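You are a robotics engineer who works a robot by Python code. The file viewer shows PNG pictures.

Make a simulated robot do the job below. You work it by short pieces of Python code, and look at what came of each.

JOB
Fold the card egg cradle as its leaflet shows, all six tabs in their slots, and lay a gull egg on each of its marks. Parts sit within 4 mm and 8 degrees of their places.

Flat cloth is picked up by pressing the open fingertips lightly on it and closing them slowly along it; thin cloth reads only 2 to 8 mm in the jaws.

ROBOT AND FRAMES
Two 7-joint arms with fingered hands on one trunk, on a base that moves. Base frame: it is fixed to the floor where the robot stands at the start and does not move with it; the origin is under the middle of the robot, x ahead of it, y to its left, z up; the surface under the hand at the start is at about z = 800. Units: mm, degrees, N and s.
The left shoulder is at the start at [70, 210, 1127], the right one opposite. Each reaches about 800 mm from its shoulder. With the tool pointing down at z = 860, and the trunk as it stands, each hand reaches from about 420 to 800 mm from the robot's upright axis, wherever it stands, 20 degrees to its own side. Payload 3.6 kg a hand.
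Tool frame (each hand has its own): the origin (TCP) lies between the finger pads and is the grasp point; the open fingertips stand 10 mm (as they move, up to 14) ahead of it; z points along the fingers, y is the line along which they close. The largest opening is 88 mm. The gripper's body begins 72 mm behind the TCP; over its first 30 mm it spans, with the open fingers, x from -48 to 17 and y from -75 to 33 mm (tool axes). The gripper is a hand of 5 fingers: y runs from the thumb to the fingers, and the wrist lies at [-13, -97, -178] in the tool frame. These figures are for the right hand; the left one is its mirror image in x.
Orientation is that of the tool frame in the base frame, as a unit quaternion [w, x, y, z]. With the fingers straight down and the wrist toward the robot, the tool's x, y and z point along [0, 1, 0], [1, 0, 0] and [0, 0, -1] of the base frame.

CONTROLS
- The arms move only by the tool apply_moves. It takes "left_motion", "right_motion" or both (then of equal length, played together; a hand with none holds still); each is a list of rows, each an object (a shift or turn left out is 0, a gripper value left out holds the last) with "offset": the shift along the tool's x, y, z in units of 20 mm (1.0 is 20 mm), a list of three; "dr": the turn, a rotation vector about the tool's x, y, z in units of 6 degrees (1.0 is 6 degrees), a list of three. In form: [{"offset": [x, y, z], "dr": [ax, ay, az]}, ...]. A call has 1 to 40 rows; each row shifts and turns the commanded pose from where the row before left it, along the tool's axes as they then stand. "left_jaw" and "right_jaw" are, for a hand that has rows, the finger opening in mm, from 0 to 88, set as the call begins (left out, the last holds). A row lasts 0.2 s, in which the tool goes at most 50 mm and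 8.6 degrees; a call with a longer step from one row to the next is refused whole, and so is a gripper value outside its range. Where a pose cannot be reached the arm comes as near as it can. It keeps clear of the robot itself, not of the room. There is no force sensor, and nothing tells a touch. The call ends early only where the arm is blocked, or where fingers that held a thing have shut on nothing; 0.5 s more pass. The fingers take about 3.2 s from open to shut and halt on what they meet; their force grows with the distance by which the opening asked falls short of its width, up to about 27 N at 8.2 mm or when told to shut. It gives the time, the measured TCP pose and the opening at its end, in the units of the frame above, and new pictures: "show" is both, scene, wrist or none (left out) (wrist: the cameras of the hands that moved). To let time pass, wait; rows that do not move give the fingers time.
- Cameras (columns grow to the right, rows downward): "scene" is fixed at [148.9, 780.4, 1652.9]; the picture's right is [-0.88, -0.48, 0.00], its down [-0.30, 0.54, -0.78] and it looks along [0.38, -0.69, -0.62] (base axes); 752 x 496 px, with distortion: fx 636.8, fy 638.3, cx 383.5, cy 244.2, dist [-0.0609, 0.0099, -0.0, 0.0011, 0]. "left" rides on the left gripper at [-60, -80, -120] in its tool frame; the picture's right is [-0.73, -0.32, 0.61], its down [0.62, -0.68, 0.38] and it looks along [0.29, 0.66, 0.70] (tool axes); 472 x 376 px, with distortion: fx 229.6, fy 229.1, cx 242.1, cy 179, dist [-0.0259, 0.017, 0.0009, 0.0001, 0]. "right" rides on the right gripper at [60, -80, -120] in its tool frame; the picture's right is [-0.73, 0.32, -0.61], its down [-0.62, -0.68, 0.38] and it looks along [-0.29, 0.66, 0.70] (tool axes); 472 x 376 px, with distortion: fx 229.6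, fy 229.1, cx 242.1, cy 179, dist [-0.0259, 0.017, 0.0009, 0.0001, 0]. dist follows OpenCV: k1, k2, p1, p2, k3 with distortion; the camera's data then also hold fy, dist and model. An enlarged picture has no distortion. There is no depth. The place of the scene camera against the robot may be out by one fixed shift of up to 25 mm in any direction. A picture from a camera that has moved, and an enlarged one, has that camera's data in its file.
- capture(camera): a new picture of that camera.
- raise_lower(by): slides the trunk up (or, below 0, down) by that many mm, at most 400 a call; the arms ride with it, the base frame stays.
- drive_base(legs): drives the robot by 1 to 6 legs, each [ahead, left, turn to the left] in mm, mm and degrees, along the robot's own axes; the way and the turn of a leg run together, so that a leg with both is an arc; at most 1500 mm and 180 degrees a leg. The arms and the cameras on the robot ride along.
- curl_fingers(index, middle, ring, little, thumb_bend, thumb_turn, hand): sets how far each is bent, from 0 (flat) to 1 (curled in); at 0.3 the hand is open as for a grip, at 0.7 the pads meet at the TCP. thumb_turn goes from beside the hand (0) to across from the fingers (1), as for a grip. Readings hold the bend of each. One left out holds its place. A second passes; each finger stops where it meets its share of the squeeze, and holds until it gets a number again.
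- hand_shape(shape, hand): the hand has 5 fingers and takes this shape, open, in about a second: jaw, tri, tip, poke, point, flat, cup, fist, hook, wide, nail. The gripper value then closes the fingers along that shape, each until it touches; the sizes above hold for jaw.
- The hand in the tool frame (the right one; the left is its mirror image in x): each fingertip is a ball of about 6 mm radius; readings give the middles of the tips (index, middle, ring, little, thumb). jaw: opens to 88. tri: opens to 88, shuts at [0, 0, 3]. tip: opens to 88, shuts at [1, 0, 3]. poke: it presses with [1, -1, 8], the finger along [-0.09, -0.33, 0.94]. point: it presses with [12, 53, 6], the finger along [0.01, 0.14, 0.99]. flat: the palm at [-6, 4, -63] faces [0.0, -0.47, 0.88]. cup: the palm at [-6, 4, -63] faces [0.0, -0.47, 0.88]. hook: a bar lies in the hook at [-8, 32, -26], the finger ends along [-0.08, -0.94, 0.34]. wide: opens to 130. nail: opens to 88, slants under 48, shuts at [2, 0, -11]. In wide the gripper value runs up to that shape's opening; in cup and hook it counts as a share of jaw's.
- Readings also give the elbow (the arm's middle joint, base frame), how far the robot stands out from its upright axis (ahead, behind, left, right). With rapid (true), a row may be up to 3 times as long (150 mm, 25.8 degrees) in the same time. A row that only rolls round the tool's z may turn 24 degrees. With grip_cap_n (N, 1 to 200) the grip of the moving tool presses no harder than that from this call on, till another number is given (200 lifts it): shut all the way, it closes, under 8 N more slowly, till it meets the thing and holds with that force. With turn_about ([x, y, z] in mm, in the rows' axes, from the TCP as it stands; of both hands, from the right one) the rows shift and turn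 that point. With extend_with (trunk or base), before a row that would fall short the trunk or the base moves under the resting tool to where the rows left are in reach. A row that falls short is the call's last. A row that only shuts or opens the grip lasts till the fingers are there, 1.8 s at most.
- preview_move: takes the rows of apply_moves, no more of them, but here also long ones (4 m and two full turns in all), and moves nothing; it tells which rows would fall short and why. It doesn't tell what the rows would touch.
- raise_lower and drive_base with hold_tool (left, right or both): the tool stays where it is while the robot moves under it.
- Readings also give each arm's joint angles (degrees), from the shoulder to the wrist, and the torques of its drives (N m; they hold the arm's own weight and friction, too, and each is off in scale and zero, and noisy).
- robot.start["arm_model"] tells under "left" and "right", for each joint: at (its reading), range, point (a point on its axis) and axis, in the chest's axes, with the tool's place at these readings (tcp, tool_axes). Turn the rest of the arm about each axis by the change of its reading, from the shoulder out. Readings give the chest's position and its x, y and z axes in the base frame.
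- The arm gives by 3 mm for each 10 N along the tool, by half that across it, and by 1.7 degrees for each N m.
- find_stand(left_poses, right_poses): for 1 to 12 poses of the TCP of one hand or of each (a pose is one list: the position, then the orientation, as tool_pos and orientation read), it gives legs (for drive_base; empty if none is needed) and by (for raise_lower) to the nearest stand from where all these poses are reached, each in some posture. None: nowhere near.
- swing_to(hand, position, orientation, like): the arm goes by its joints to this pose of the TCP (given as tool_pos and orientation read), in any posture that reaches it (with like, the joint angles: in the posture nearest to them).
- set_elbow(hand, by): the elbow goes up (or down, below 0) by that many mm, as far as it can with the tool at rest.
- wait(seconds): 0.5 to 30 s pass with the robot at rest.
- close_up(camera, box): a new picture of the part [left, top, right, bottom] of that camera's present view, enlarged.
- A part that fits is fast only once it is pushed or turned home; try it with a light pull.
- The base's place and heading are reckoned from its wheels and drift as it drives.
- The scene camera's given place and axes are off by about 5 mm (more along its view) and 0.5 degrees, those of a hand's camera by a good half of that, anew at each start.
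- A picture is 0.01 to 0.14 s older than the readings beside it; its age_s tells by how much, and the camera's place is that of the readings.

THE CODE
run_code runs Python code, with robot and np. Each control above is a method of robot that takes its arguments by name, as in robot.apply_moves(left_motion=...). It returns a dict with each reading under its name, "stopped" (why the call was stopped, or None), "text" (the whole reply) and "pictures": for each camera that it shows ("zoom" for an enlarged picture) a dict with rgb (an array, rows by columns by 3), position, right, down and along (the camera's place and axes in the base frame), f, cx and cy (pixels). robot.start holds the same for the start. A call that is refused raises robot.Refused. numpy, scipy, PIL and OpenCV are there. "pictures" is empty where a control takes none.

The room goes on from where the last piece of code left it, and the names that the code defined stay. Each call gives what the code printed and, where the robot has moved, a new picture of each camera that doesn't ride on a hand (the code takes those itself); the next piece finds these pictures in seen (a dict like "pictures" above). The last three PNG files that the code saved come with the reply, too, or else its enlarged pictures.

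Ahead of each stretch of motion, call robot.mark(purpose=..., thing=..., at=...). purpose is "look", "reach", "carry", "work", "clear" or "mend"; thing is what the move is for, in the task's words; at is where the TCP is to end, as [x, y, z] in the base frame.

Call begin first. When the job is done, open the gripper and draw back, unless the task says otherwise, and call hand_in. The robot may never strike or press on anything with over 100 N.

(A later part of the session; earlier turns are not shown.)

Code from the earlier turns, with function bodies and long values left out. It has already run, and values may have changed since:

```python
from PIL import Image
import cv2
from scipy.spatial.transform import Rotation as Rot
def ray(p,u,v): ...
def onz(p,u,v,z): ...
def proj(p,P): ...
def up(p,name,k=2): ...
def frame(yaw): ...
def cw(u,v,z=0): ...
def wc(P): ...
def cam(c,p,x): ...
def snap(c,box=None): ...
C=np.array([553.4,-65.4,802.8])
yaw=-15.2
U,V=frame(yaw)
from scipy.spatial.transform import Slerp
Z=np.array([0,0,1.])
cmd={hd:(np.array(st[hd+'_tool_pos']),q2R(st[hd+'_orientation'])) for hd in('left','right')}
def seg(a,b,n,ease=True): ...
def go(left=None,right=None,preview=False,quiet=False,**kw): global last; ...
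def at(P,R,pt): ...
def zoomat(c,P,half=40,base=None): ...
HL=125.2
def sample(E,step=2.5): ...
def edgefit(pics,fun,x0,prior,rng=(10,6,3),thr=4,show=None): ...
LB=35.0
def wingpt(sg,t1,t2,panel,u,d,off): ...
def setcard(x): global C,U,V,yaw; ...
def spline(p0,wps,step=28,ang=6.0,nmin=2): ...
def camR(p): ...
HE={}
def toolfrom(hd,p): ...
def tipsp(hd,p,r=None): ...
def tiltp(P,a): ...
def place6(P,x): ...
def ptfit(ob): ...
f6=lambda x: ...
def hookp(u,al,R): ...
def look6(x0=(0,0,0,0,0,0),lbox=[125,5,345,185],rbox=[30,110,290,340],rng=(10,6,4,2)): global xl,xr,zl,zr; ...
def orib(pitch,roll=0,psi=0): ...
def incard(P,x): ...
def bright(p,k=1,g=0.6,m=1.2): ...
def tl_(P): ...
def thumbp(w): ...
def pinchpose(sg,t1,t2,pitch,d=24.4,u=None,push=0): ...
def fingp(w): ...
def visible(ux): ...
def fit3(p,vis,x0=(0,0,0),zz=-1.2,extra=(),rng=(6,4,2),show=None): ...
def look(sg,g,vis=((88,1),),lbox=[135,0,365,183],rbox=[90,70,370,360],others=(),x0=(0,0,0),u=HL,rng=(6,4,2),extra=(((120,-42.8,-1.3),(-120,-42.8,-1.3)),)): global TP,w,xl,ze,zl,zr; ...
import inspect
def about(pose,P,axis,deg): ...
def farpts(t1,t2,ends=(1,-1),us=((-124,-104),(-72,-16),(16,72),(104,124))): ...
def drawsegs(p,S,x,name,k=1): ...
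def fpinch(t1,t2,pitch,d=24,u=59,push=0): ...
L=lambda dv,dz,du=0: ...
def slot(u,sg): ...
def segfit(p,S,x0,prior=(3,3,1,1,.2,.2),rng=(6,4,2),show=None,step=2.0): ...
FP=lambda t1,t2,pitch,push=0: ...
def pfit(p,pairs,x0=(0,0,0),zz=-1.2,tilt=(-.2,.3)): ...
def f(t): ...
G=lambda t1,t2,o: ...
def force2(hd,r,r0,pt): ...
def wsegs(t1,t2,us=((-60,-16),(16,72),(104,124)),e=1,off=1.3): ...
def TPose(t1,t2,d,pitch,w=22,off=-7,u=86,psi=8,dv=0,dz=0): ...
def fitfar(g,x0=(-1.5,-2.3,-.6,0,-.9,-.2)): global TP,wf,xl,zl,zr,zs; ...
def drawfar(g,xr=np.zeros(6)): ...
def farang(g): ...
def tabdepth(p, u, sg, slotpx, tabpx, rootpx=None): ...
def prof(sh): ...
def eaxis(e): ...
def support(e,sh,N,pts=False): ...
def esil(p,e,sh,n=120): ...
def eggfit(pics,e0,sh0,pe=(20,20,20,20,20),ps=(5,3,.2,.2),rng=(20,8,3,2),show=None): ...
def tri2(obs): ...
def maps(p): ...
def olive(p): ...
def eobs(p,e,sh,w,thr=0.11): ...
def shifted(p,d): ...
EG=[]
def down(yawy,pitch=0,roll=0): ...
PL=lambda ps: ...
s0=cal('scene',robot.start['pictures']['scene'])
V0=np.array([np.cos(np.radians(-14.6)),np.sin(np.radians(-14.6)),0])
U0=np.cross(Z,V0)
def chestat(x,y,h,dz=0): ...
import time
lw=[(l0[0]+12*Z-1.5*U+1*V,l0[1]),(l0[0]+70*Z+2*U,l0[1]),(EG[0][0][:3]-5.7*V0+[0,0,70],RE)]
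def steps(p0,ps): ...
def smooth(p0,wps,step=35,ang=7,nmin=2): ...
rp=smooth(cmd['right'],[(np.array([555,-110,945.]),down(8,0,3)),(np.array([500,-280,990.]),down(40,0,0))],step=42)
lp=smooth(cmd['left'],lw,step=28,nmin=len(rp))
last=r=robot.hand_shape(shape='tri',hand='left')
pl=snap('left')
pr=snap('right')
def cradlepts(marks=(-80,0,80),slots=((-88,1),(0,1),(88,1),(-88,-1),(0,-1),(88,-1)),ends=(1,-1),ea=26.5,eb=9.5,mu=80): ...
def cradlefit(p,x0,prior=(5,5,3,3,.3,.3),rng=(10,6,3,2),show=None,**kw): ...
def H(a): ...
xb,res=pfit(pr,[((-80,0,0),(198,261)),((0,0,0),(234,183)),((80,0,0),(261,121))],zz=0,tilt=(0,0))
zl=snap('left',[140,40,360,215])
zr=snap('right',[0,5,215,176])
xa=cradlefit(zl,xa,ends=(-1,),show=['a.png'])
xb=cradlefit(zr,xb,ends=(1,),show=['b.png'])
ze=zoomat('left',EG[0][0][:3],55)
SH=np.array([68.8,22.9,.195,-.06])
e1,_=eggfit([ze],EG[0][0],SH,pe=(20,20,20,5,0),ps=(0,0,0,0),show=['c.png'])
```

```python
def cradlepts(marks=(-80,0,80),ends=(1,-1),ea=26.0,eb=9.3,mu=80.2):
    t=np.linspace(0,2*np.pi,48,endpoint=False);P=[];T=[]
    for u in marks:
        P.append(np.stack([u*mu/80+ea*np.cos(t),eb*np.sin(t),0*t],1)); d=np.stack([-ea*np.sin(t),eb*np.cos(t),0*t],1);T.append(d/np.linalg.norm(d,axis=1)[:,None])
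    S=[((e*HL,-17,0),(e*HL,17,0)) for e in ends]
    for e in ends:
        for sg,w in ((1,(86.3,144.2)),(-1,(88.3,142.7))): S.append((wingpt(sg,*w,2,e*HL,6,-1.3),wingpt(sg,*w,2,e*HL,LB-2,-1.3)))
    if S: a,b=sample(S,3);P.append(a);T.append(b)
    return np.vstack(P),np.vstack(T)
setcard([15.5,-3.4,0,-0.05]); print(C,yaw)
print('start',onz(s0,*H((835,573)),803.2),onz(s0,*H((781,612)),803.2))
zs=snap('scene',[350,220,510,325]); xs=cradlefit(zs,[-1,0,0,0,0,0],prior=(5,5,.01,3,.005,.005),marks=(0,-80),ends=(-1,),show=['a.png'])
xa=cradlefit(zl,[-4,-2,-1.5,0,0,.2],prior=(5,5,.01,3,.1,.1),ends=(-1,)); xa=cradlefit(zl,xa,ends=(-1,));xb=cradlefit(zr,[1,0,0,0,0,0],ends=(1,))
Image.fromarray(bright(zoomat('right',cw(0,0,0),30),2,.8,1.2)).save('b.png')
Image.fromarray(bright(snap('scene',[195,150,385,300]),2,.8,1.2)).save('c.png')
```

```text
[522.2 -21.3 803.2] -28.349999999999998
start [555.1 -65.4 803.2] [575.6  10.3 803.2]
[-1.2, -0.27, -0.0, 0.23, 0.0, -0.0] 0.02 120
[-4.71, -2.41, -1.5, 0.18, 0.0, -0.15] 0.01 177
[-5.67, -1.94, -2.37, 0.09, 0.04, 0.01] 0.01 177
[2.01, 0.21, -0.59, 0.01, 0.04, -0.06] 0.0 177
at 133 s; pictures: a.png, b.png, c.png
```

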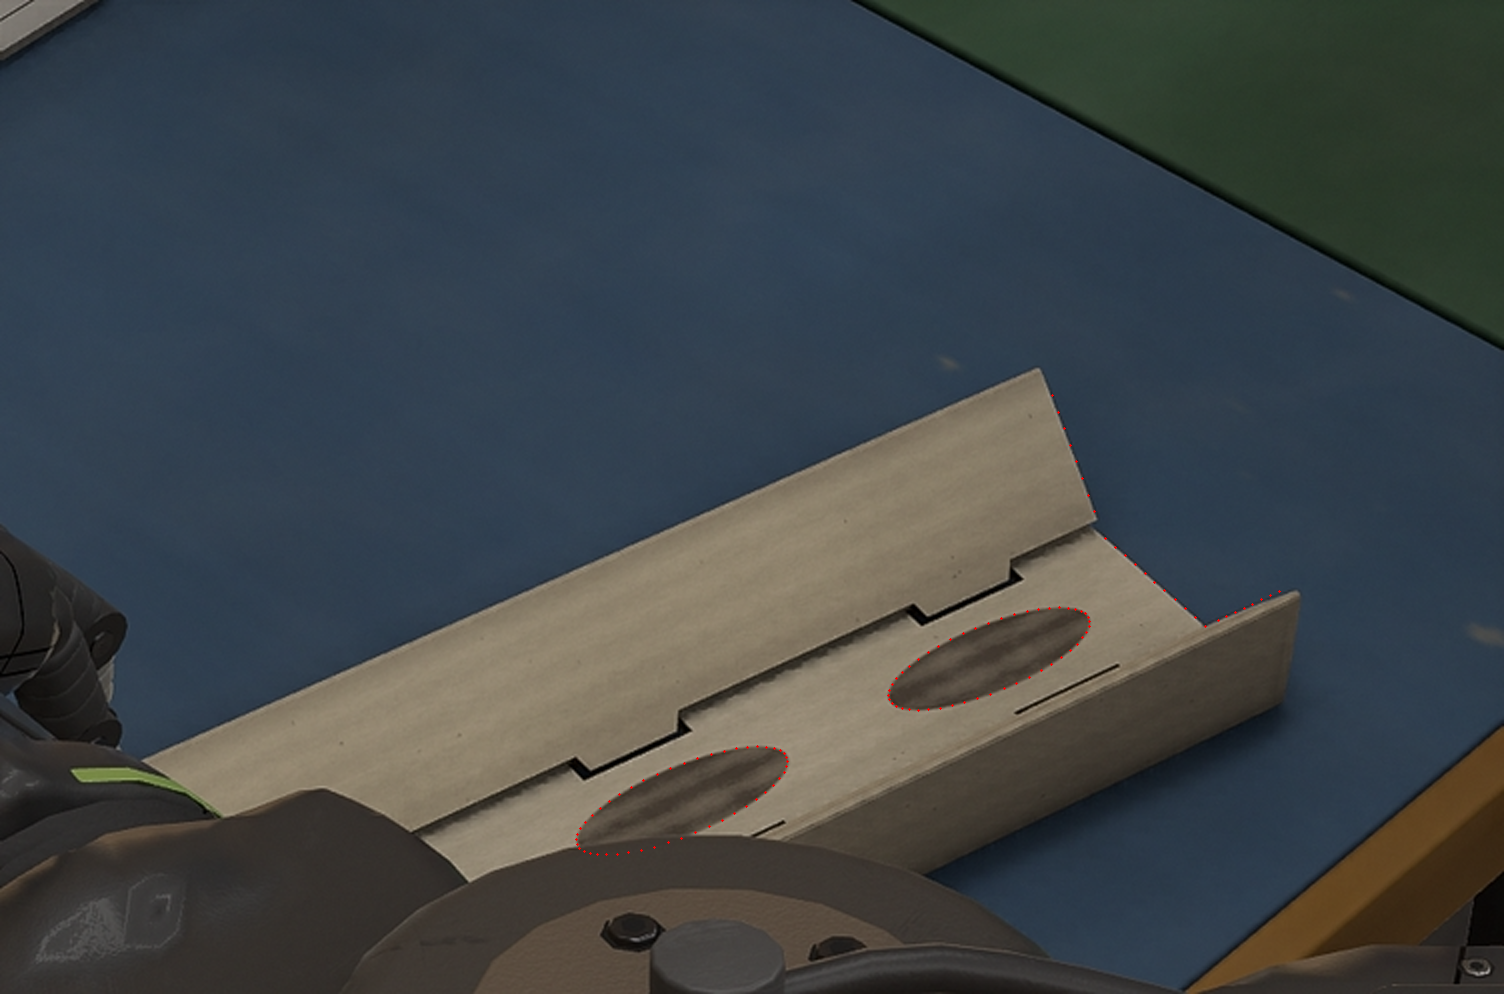

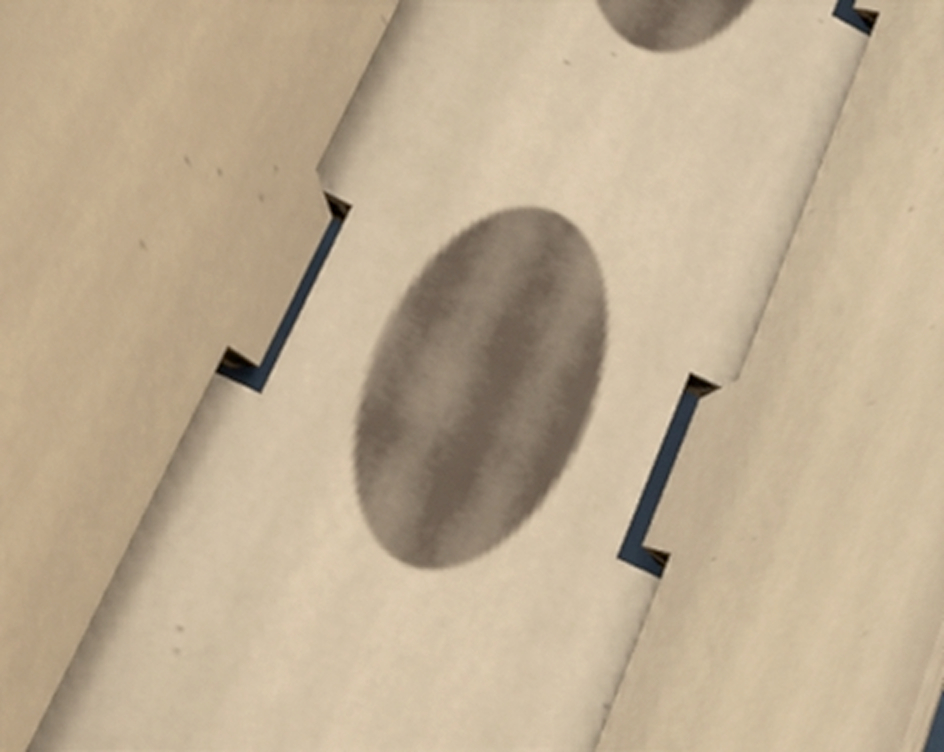

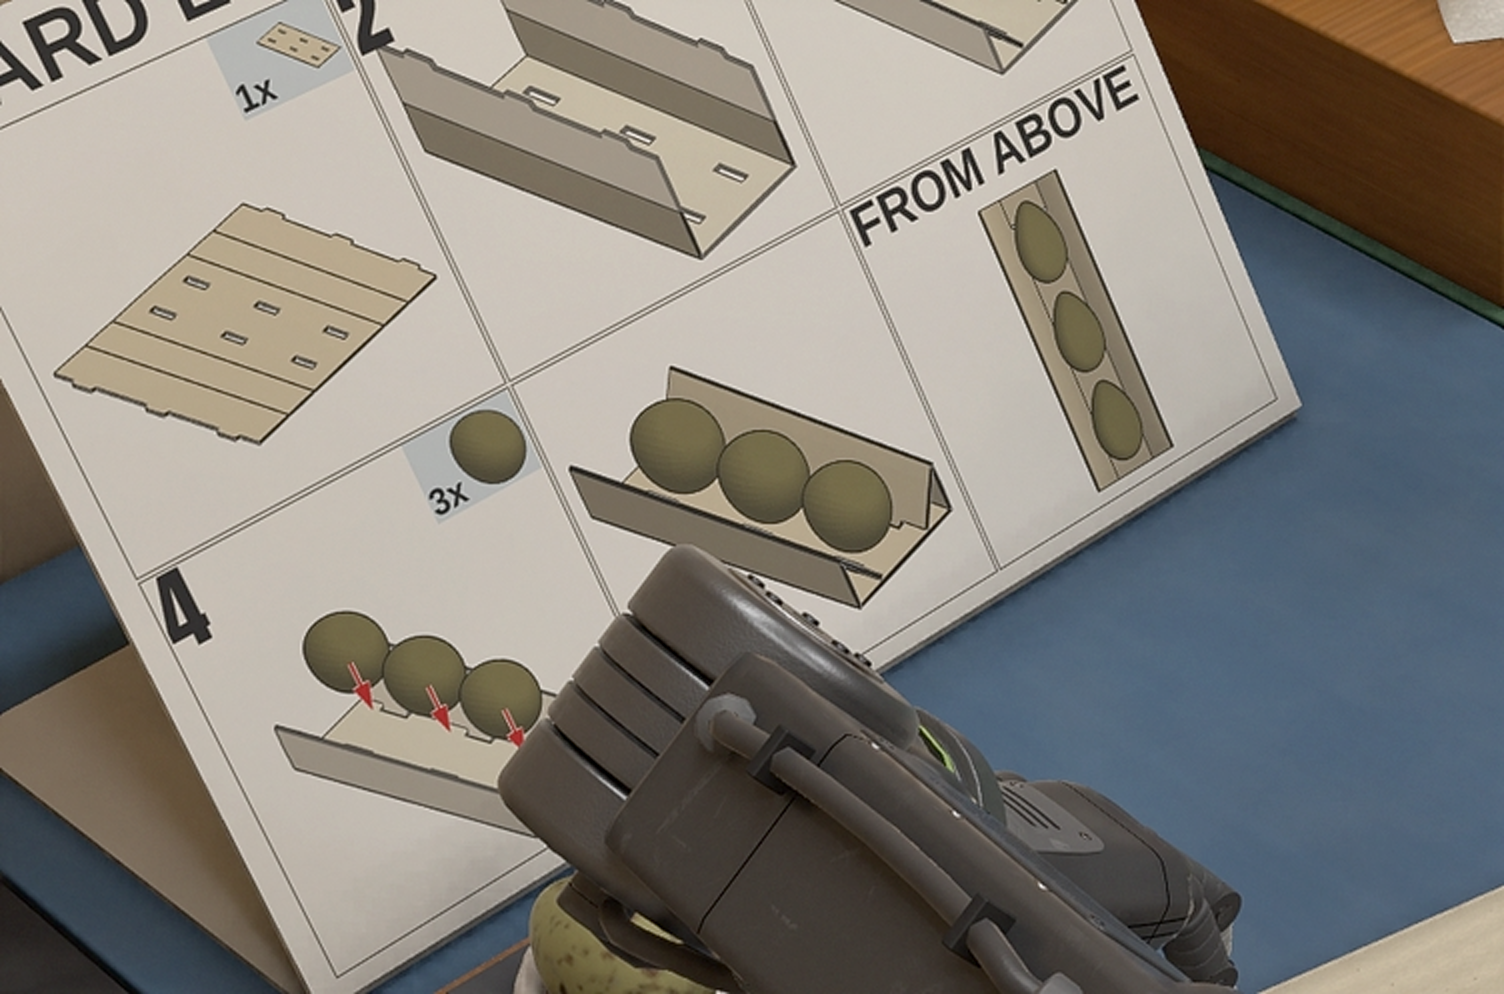

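```python
oL=-3.8*U-2*V
Rm=down(yaw-90,0,2); Pm=cw(62,0,0)+oL
C0=np.array([555.1,-65.4,803.2]); yaw0=-15.2; Ua,Va=frame(yaw0)
Rn=down(yaw0-90,0,2); Pn=C0+62*Ua+oL
path=smooth(cmd['left'],[(cw(120,-12,92),down(yaw-83,0,3)),(Pm+48*Z+3*U,Rm),(Pm+14*Z,Rm),(Pm+3.8*Z,Rm)],step=32)
for p in path: print(wc(p[0]),'thumb',wc(p[0]+p[1].apply([-1.6,-46.5,2.2])))
print('egg',wc(e1[:3]))
robot.mark(purpose='mend',thing='card egg cradle back to its place',at=(Pn+3.8*Z).tolist())
r=go(left=path); print(r['left_fingertips'],force2('left',r,[15.5,0,4.5,-.5,0,0,0],np.zeros(3))[0])
Image.fromarray(bright(snap('right',[0,0,215,171]),2,.8,1.2)).save('a.png')
```

```text
[182.3 -28.3 100.9] thumb [227.5 -39.3  98.6]
[156.7 -21.1  98.5] thumb [202.2 -30.6  96.2]
[128.  -13.8  93.7] thumb [173.8 -21.5  91.4]
[96.2 -7.3 82.8] thumb [142.4 -12.3  80.5]
[67.2 -2.7 60.2] thumb [113.7  -4.7  57.9]
[59.3 -2.  32.1] thumb [105.8  -3.5  29.9]
[58.2 -2.  10.1] thumb [104.7  -3.5   7.9]
[58.2 -2.   3.8] thumb [104.7  -3.5   1.5]
egg [203.3 -28.3  30.1]
t 135.4 stopped None
left tcp(card) [59.  -2.   8.1] err [ 0.8 -0.   4.3] rot err [-0.52, 0.14, -0.12] w 86.1
   q [81.1, 17.3, -102.0, 56.8, 130.4, -67.5, -92.5] tau [11.5, -0.79, 2.26, 0.02, -0.4, 0.12, -0.13]
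right tcp(card) [-238.6  102.1  187.6] err [-0.4 -1.2  0.8] rot err [-0.01, 0.26, 0.31] w 27.8
   q [121.3, 73.1, -118.6, 110.8, 102.0, -51.4, -5.4] tau [9.22, -5.86, 6.47, 0.14, 0.08, 0.55, 0.06]
[[-7.1, 47.5, 2.8], [7.2, 50.4, 3.6], [21.3, -6.0, -46.3], [30.2, -7.3, -51.9], [-1.0, -49.7, 0.7]] [-1.8  0.2 -8. ]
at 135 s; pictures: scene, a.png
```

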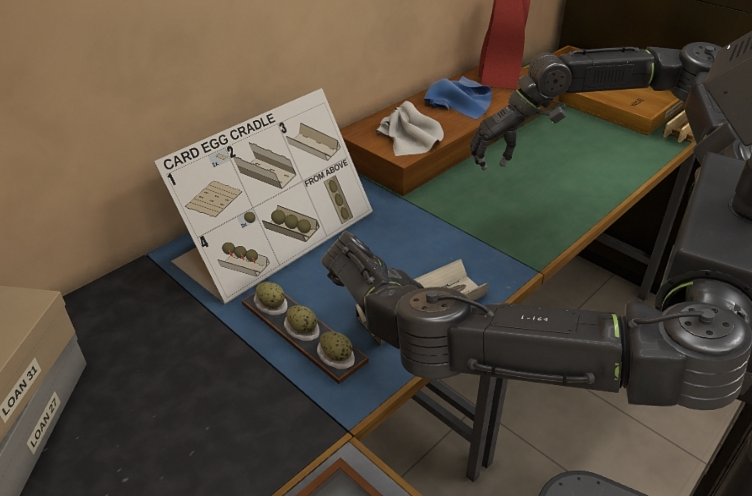

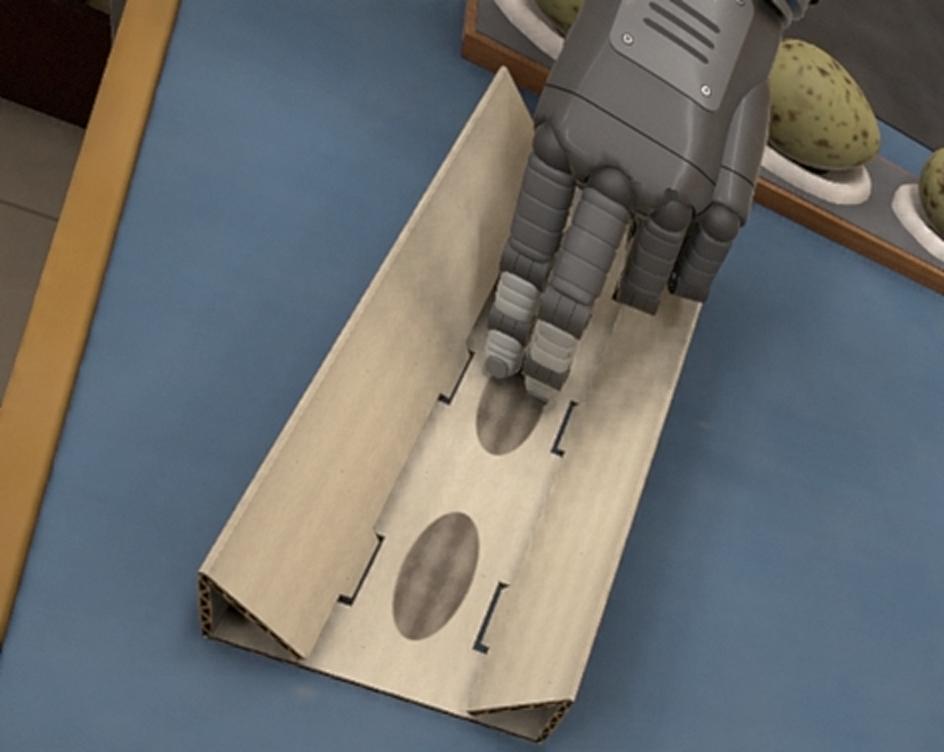

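```python
pn=(Pn+4.5*Z,Rn)
path=seg(cmd['left'],pn,5)+[(Pn+13*Z,Rn),(Pn+38*Z,Rn),(Pn+62*Z+6*Ua,Rn)]
r=go(left=path)
Cold,yold=C.copy(),yaw
C=C0.copy(); yaw=yaw0; U,V=frame(yaw)
zr=snap('right',[30,15,260,198]); xb=cradlefit(zr,[2,0,-.6,0,0,0],prior=(5,5,.01,3,.005,.005),rng=(20,10,6,3,2),marks=(0,-80),ends=(),show=['a.png'])
```

```text
t 137.5 stopped None
left tcp(card) [39.  32.5 63.4] err [-0.2  0.1  1.4] rot err [0.26, -0.07, -0.02] w 80.8
   q [87.4, 15.9, -102.1, 60.0, 130.0, -61.5, -75.0] tau [17.19, -0.16, 5.53, -0.21, 0.44, 0.08, 0.01]
right tcp(card) [-239.8  101.2  187.8] err [-1.6 -2.1  1. ] rot err [0.15, 0.31, 0.31] w 27.8
   q [121.4, 73.1, -118.5, 110.9, 102.1, -51.6, -5.4] tau [9.3, -5.62, 6.61, 0.54, 0.01, 0.51, 0.11]
[4.69, -5.36, -0.6, -1.56, 0.0, -0.0] 0.67 78
at 138 s; pictures: scene, a.png
```

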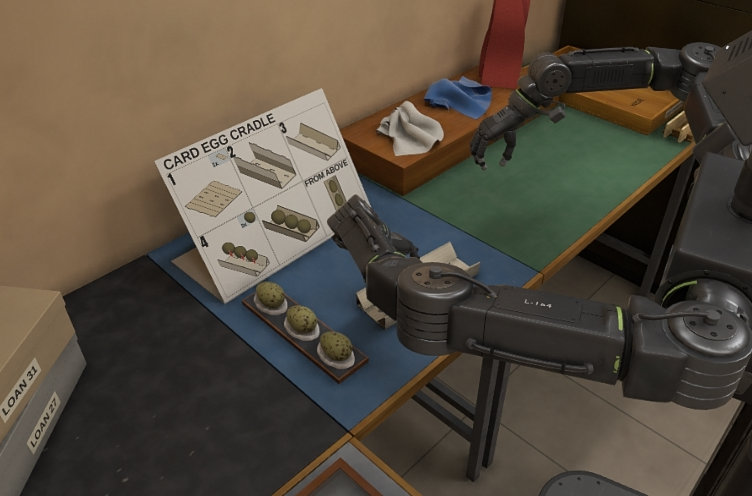

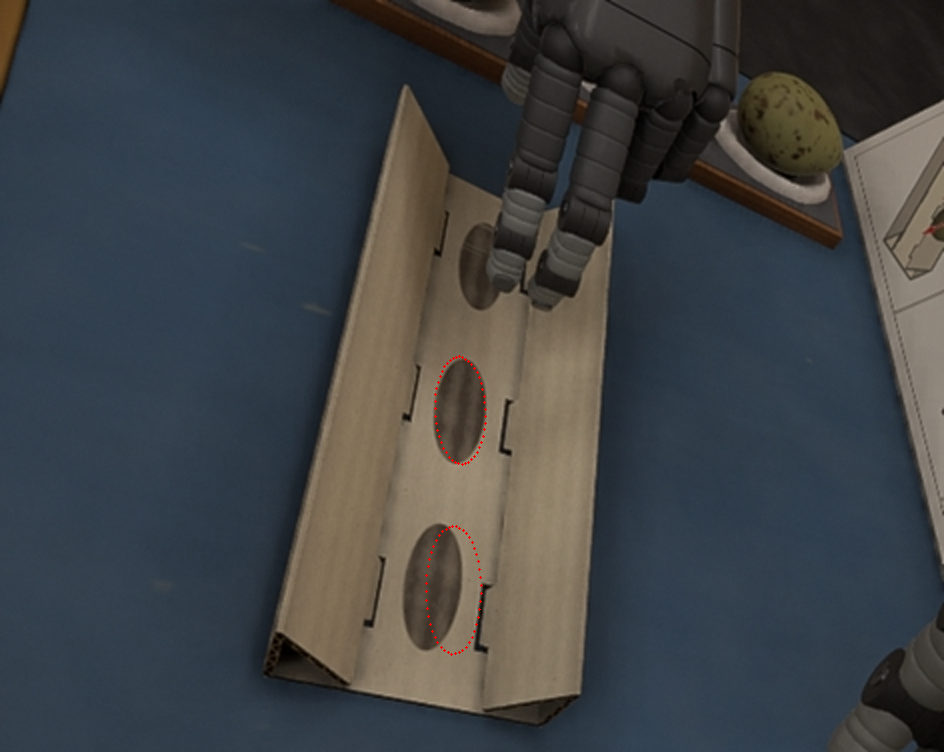

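```python
xb,res=pfit(zr,[((-80,0,0),(433,586)),((0,0,0),(459,411)),((80,0,0),(480,266))],zz=-.6,tilt=(0,0))
xb=cradlefit(zr,xb,prior=(5,5,.01,3,.005,.005),marks=(0,-80),ends=())
setcard([xb[0]-1.5,xb[1],0,xb[3]]); print(C,yaw)
def grasp(e,dz=12.5,roll=5): return (e[:3]-5.5*eaxis(e)+dz*Z,down(e[3]-90,0,roll))
e1=np.array([593.8,171.05,833.5,-15.5,-4.3]); g1=grasp(e1)
path=smooth(cmd['left'],[(g1[0]+48*Z-75*U0,g1[1]),(g1[0]+38*Z-6*U0,g1[1]),(g1[0]+16*Z,g1[1]),g1],step=32)
for p in path: print(p[0]-g1[0])
robot.mark(purpose='reach',thing='first gull egg',at=g1[0].tolist())
r=go(left=path,left_jaw=62); print(r['left_fingertips'])
def inhand(e,show='a.png',pe=(20,20,20,5,5),rng=(20,8,3,2)):
    global ze
    ze=snap('left',[170,125,340,260]); e,_=eggfit([ze],e,SH,pe=pe,ps=(0,0,0,0),show=[show],rng=rng)
    P,R=toolfrom('left',ze); R=R if isinstance(R,Rot) else Rot.from_matrix(R)
    c=R.inv().apply(e[:3]-P); a=R.inv().apply(eaxis(e)); print('egg in tool',c.round(2).tolist(),a.round(3).tolist()); return e,c,a
```

```text
[4.28, -5.54, -0.6, -6.43, -0.0, -0.0] 0.01 102
[550.5 -61.3 803.2] -21.630683297632118
[ -19.1 -156.3   28.1]
[ -19.1 -130.3   38.3]
[-19.  -99.2  45.9]
[-18.4 -65.1  47.9]
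[ -8.3 -25.7  44.2]
[-1.1 -4.1 35.4]
[ 0.   0.  11.4]
[0. 0. 0.]
t 141.0 stopped None
left tcp(card) [232.2 -51.7  42.5] err [ 0.8 -0.9 -0.7] rot err [0.07, -0.15, 0.15] w 61.4
   q [85.1, 33.9, -101.2, 58.1, 132.5, -69.7, -94.9] tau [15.7, 0.49, 4.76, -0.18, 0.39, 0.08, 0.0]
right tcp(card) [-223.2   31.2  188.2] err [-1.2 -2.5  1.4] rot err [0.15, 0.31, 0.31] w 27.8
   q [121.6, 73.1, -118.5, 110.9, 102.1, -51.7, -5.4] tau [9.36, -4.71, 6.37, 0.3, 0.02, 0.55, 0.11]
[[-6.8, 37.3, 3.3], [6.3, 37.3, 3.4], [21.3, -6.0, -46.3], [30.2, -7.3, -51.9], [0.6, -38.1, 2.1]]
at 141 s; pictures: scene
```

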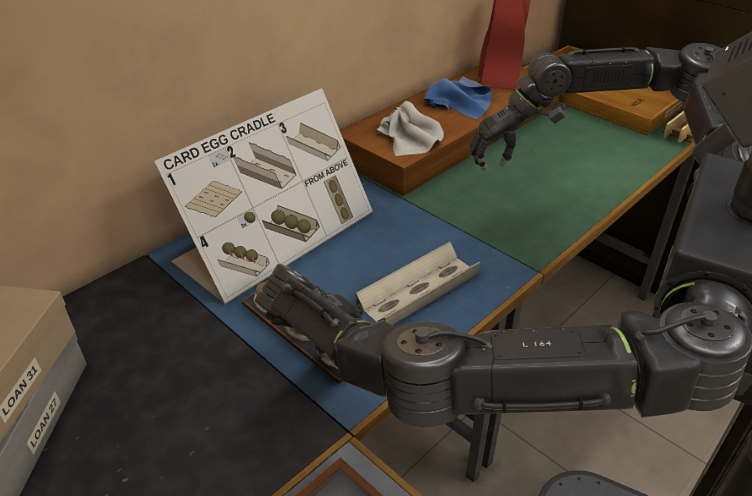

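```python
e,c,a=inhand(e1)
im=np.array(Image.open('a.png'))
for P in tipsp('left',ze)[[0,1,4]]:
    uv=proj(ze,P)[0]; rr=6*ze['f']/((P-ze['position'])@ze['along']); cv2.circle(im,(int(uv[0]*2+1),int(uv[1]*2+1)),int(rr*2),(0,255,0),1)
Image.fromarray(im).save('a.png')
Image.fromarray(bright(zoomat('right',e1[:3]+[3,3,5],35),2,.8,1.2)).save('b.png')
zl=snap('left',[140,0,360,175]); xa=cradlefit(zl,[-4,-2,-1.5,0,0,0],ends=(-1,),show=['c.png'])
zs=snap('scene',[340,220,500,325]); xs=cradlefit(zs,[-1,0,0,0,0,0],prior=(5,5,.01,3,.005,.005),ends=(-1,))
```

```text
[594.0, 169.97, 832.11, -15.36, -4.39, 68.8, 22.9, 0.2, -0.06] n [57] res 0.045
egg in tool [6.57, -1.74, 14.76] [0.987, -0.007, 0.16]
[-5.7, -3.61, -2.01, -0.0, -0.17, -0.02] 0.03 156
[-1.67, -0.91, -0.0, 0.18, 0.0, -0.0] 0.01 177
at 141 s; pictures: a.png, b.png, c.png
```

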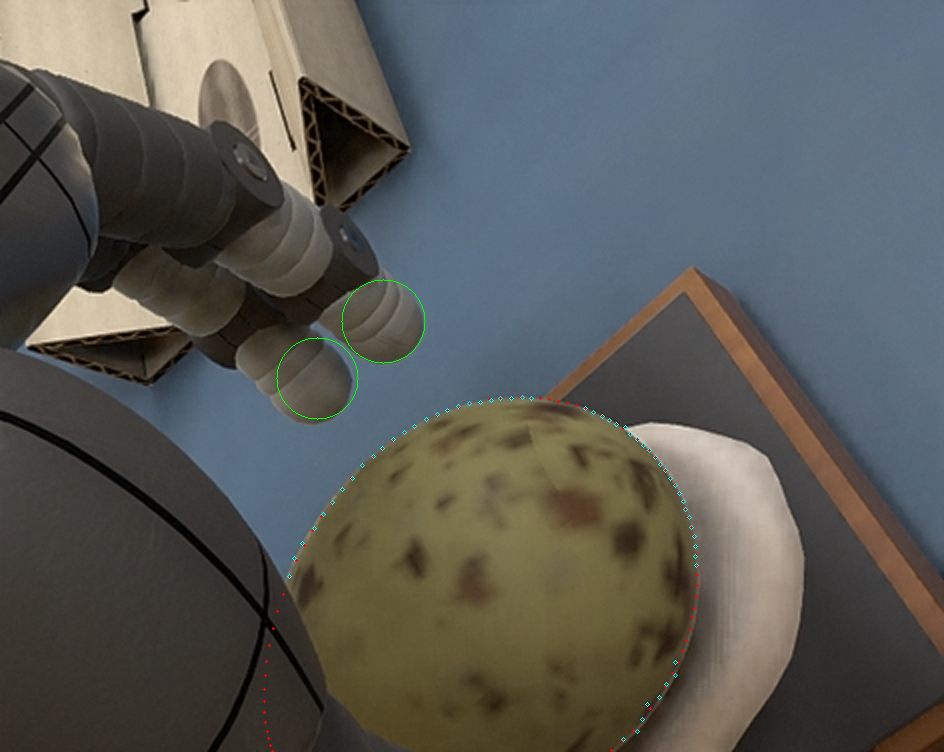

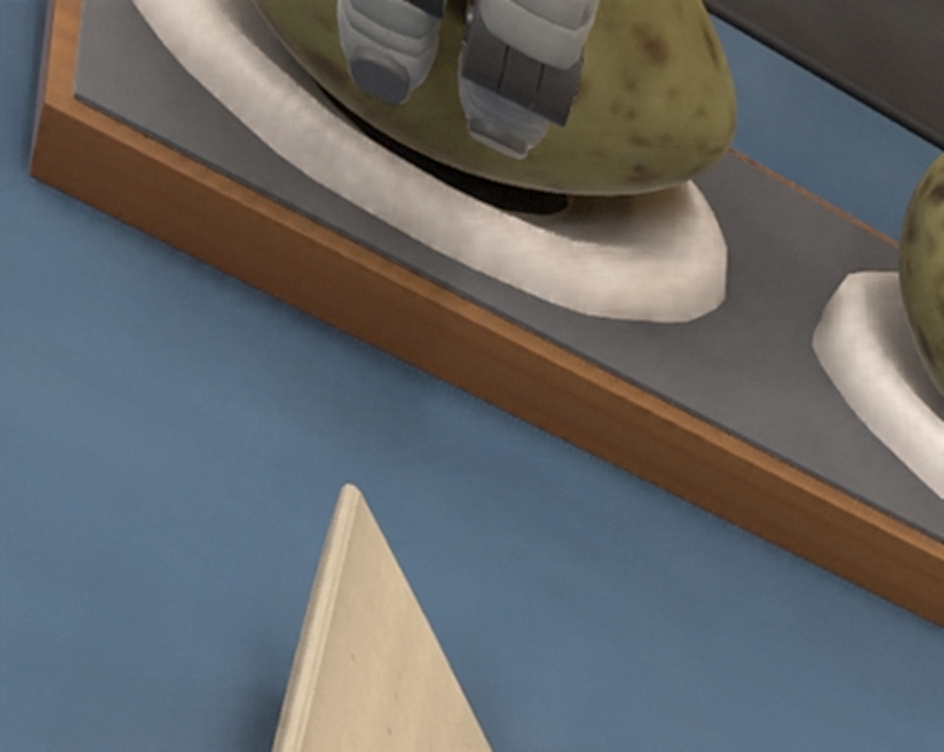

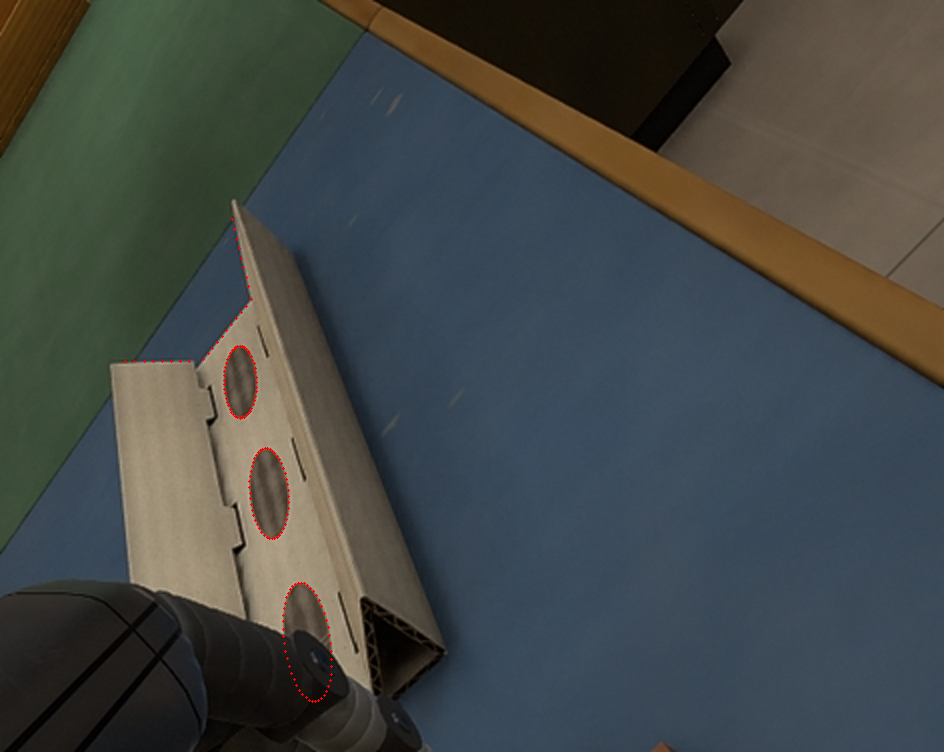

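```python
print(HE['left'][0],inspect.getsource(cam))
p0=cmd['left']; p1=(p0[0]+p0[1].apply([0.6,-1.2,1.6]),p0[1])
r=go(left=[p1]*7,left_jaw=0,grip_cap_n=5); print(r['left_fingertips'],r['left_gripper_width'])
e,c,a=inhand(e)
```

```text
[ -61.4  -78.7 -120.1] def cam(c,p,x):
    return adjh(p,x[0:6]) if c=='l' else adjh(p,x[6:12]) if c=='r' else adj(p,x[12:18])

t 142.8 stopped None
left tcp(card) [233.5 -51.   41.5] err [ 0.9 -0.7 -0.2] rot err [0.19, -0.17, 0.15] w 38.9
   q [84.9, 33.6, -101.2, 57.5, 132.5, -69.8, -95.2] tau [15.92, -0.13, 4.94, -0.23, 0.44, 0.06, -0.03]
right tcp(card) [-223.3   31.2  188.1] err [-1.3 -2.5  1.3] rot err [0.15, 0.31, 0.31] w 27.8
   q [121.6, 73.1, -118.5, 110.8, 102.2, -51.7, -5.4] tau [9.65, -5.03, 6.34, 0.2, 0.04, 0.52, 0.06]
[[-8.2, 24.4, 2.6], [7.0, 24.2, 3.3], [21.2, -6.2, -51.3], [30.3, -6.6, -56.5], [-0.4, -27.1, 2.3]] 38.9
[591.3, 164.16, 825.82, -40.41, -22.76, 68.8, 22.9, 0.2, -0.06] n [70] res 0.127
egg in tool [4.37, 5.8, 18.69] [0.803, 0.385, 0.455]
at 143 s; pictures: scene, a.png
```

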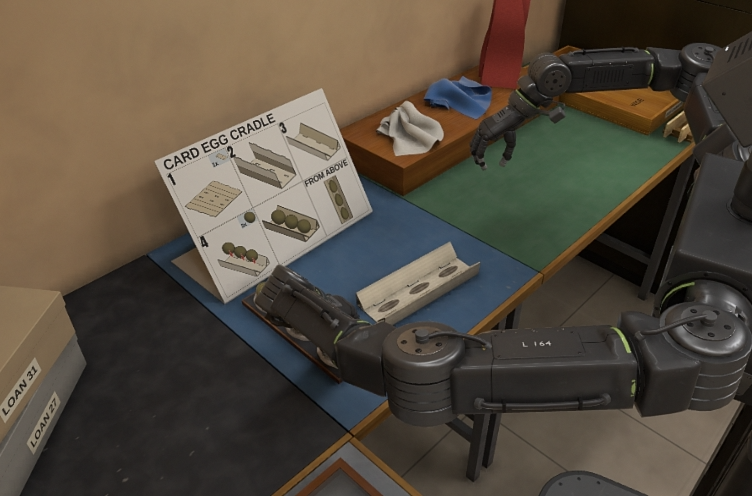

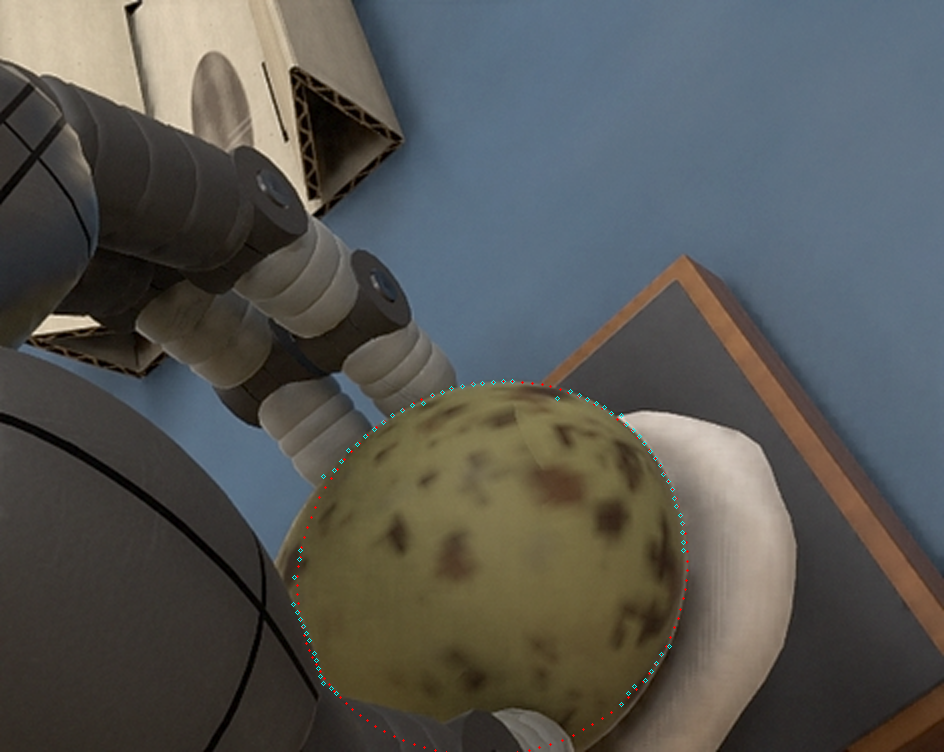

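```python
_eobs0=eobs
HP=np.array([(-2000,-800),(0,325),(110,380),(210,455),(300,580),(332,688),(470,700),(545,698),(592,750),(640,1100),(-2000,1100)],float)
_R=camR(ze); HPn=np.array([[(H(q)[0]-ze['cx'])/ze['f'],(H(q)[1]-ze['cy'])/ze['f'],1] for q in HP])
def camaxes(p): return np.stack([p['right'],p['down'],p['along']],1)
_Pt,_Rt=toolfrom('left',ze); ZREL=_Rt.T@camaxes(ze)
def eobs(p,e,sh,w,thr=0.11):
    N,q=_eobs0(p,e,sh,w,thr)
    if p.get('maskhand') and len(q):
        M=toolfrom('left',p)[1]@ZREL; d=np.array([ray(p,*a)[1] for a in q])@M; d=d[:,:2]/d[:,2:]
        ok=np.array([cv2.pointPolygonTest((HPn[:,:2]*1000).astype(np.float32),(float(a[0]*1000),float(a[1]*1000)),False)<0 for a in d]); N,q=N[ok],q[ok]
    if p.get('mask') is not None and len(q):
        ok=np.array([all(cv2.pointPolygonTest(np.array(m,np.float32),(float(a[0]*2),float(a[1]*2)),False)<0 for m in p['mask']) for a in q]); N,q=N[ok],q[ok]
    return N,q
def fromtool(p,c,a):
    P,R=toolfrom('left',p); A=R@a; return np.r_[P+R@c,np.degrees(np.arctan2(A[1],A[0])),np.degrees(np.arcsin(A[2]))]
def inhand(c,a,show='a.png',pe=(5,5,5,3,3),rng=(8,3,2)):
    global ze
    ze=snap('left',[180,150,330,270]); ze['maskhand']=True
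    e,_=eggfit([ze],fromtool(ze,np.array(c),np.array(a)),SH,pe=pe,ps=(0,0,0,0),show=[show],rng=rng)
    P,R=toolfrom('left',ze); c=R.T@(e[:3]-P); a=R.T@eaxis(e); print('egg in tool',c.round(2).tolist(),a.round(3).tolist()); return e,c,a
e,c,a=inhand([6,-.5,13.2],[.987,0,.16])
def placepose(u,c,a,dz=0,dv=0,off=np.zeros(3)):
    R=down(yaw,0,5); A=R.apply(a); R=Rot.from_rotvec(Z*np.arctan2(A@V,A@U))*R
    return at(cw(u,dv,23.0+dz)+off,R,c)
oL=-1.5*U-1.5*V-0.5*Z
pp=placepose(-80.2,c,a,14,off=oL); p0=cmd['left']
sl=Slerp([0,1],Rot.concatenate([p0[1],pp[1]]))
path=[(p0[0]+6*Z,p0[1]),(p0[0]+18*Z,p0[1])]
path+=smooth(path[-1],[(p0[0]+42*Z-14*U0,sl(.06)),((p0[0]+pp[0])/2+[0,0,58]+15*V0,sl(.55)),(pp[0]+34*Z+10*U,sl(.97)),pp],step=30,ang=7)
for p in path: print(wc(p[0]+p[1].apply(c)))
go(left=path,preview=True)
```

```text
[594.25, 169.75, 832.32, -15.34, -4.71, 68.8, 22.9, 0.2, -0.06] n [53] res 0.047
egg in tool [6.24, -0.39, 12.33] [0.986, -0.007, 0.165]
[233.8 -43.   35.9]
[233.8 -43.   47.9]
[227.3 -42.4  63. ]
[217.5 -40.9  73.2]
[203.6 -37.8  77.8]
[185.7 -33.2  82.2]
[164.1 -27.3  85.9]
[139.4 -20.5  88.7]
[112.7 -13.7  90.5]
[85.5 -7.7 91.2]
[56.2 -3.5 90.8]
[22.  -1.4 88.8]
[-11.7  -0.6  85.5]
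[-40.4  -0.6  80.9]
[-61.1  -1.   75.6]
[-72.6  -1.2  69.6]
[-78.7  -1.3  53.6]
[-81.7  -1.5  36.5]
every row is in reach
left fingertips at the last pose, as now bent (base frame): [[536.0, -160.0, 848.0], [542.0, -146.0, 849.0], [517.0, -126.0, 904.0], [520.0, -118.0, 910.0], [491.0, -133.0, 850.0]]
at 143 s; pictures: scene, a.png
```

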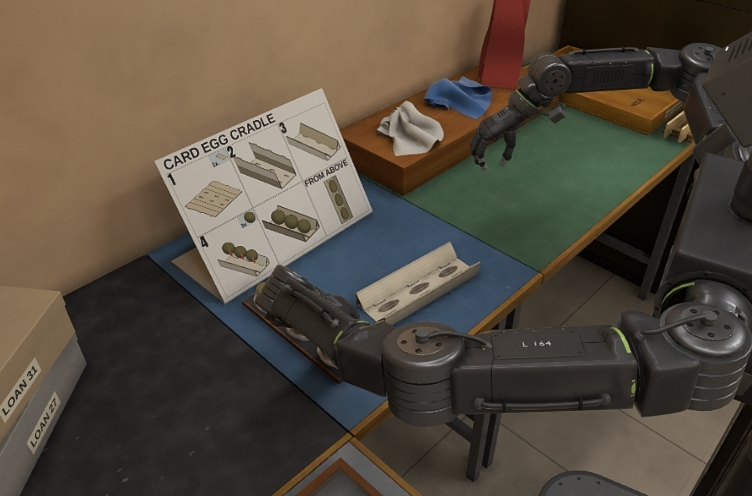

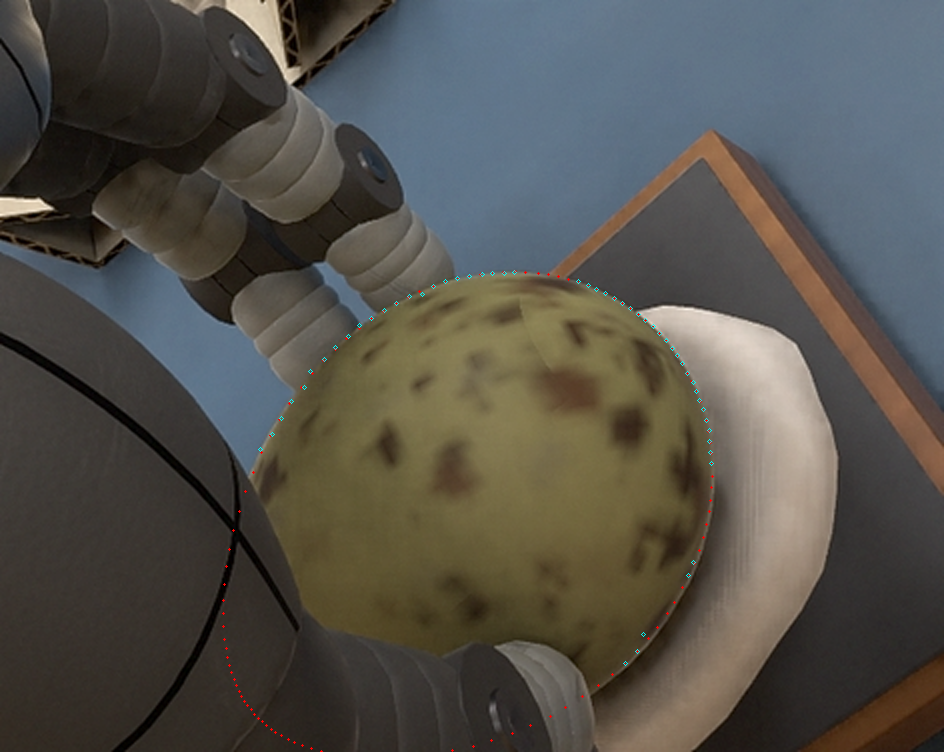

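```python
robot.mark(purpose='carry',thing='first gull egg to its mark',at=placepose(-80.2,c,a,0,off=oL)[0].tolist())
r=go(left=[(p0[0]+3*Z,p0[1]),(p0[0]+8*Z,p0[1])],quiet=True); print(r['left_fingertips'],r['left_gripper_width'])
e,c,a=inhand(c,a)
time.sleep(1.0); e,c,a=inhand(c,a)
```

```text
[[-8.2, 24.4, 2.6], [7.0, 24.2, 3.3], [20.5, -4.9, -53.8], [31.1, -5.4, -58.0], [-0.4, -27.1, 2.3]] 38.9
[593.52, 170.42, 839.49, -15.46, -5.07, 68.8, 22.9, 0.2, -0.06] n [54] res 0.046
egg in tool [5.91, -0.62, 12.19] [0.985, -0.004, 0.17]
[593.49, 170.27, 839.18, -15.61, -5.98, 68.8, 22.9, 0.2, -0.06] n [54] res 0.032
egg in tool [5.91, -0.46, 12.5] [0.982, -0.002, 0.186]
at 144 s; pictures: scene, a.png
```

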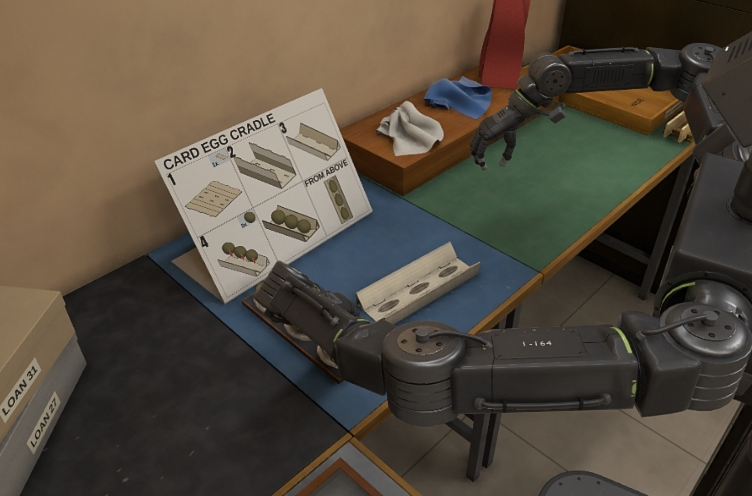

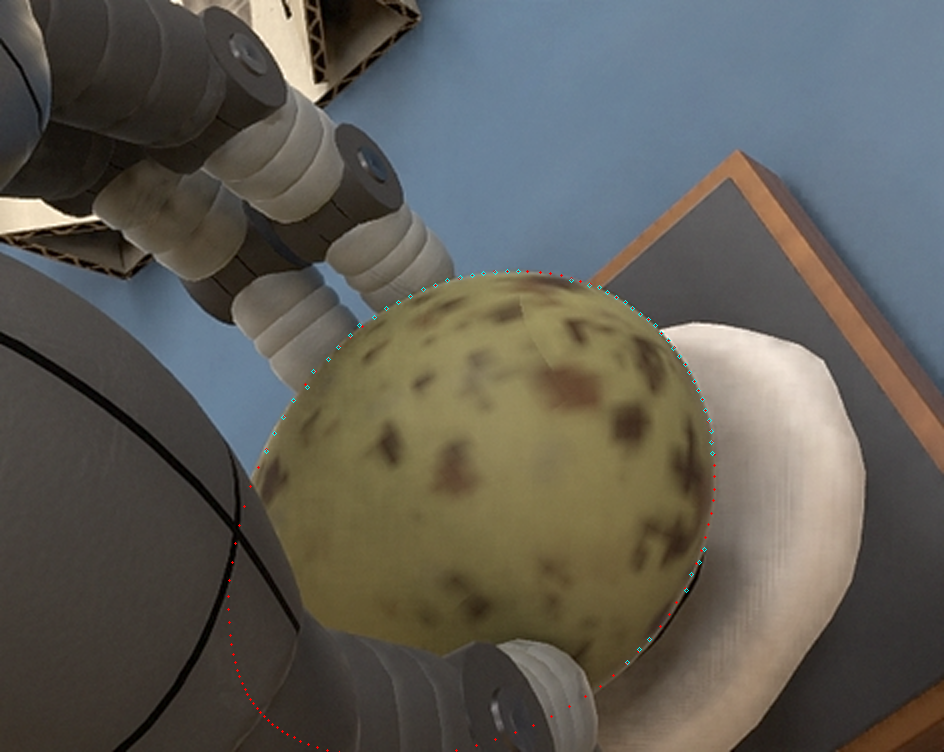

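```python
path=smooth(cmd['left'],[(p0[0]+32*Z-10*U0,sl(.05)),((p0[0]+pp[0])/2+[0,0,42]+15*V0,sl(.55)),(pp[0]+24*Z+10*U,sl(.98)),pp],step=30,ang=7)
r=go(left=path); print(len(path),r['left_fingertips'])
e,c,a=inhand(c,a)
up(snap('left'),'b.png'); zr=snap('right',[30,15,260,198]); Image.fromarray(bright(zr,2,.8,1.2)).save('c.png')
```

```text
t 147.3 stopped None
left tcp(card) [-89.2  -0.8  50. ] err [-0.2  0.4  1.8] rot err [0.0, -0.3, 0.08] w 38.8
   q [90.6, -3.0, -108.0, 83.5, 53.2, -63.9, 77.7] tau [14.19, 0.16, 5.87, -0.37, -0.4, 0.01, -0.03]
right tcp(card) [-222.2   31.7  187.6] err [-0.3 -2.   0.8] rot err [0.15, 0.31, 0.31] w 27.8
   q [122.3, 72.9, -119.7, 111.0, 102.1, -51.1, -5.3] tau [10.22, -5.82, 5.86, 0.04, 0.02, 0.57, 0.1]
16 [[-8.2, 24.4, 2.6], [7.0, 24.2, 3.3], [20.5, -4.9, -53.8], [31.1, -5.4, -58.0], [-0.4, -27.1, 2.3]]
[518.87, -140.34, 840.14, 67.85, -5.83, 68.8, 22.9, 0.2, -0.06] n [56] res 0.047
egg in tool [5.63, -1.23, 11.36] [0.983, 0.002, 0.181]
at 147 s; pictures: scene, a.png, b.png, c.png
```

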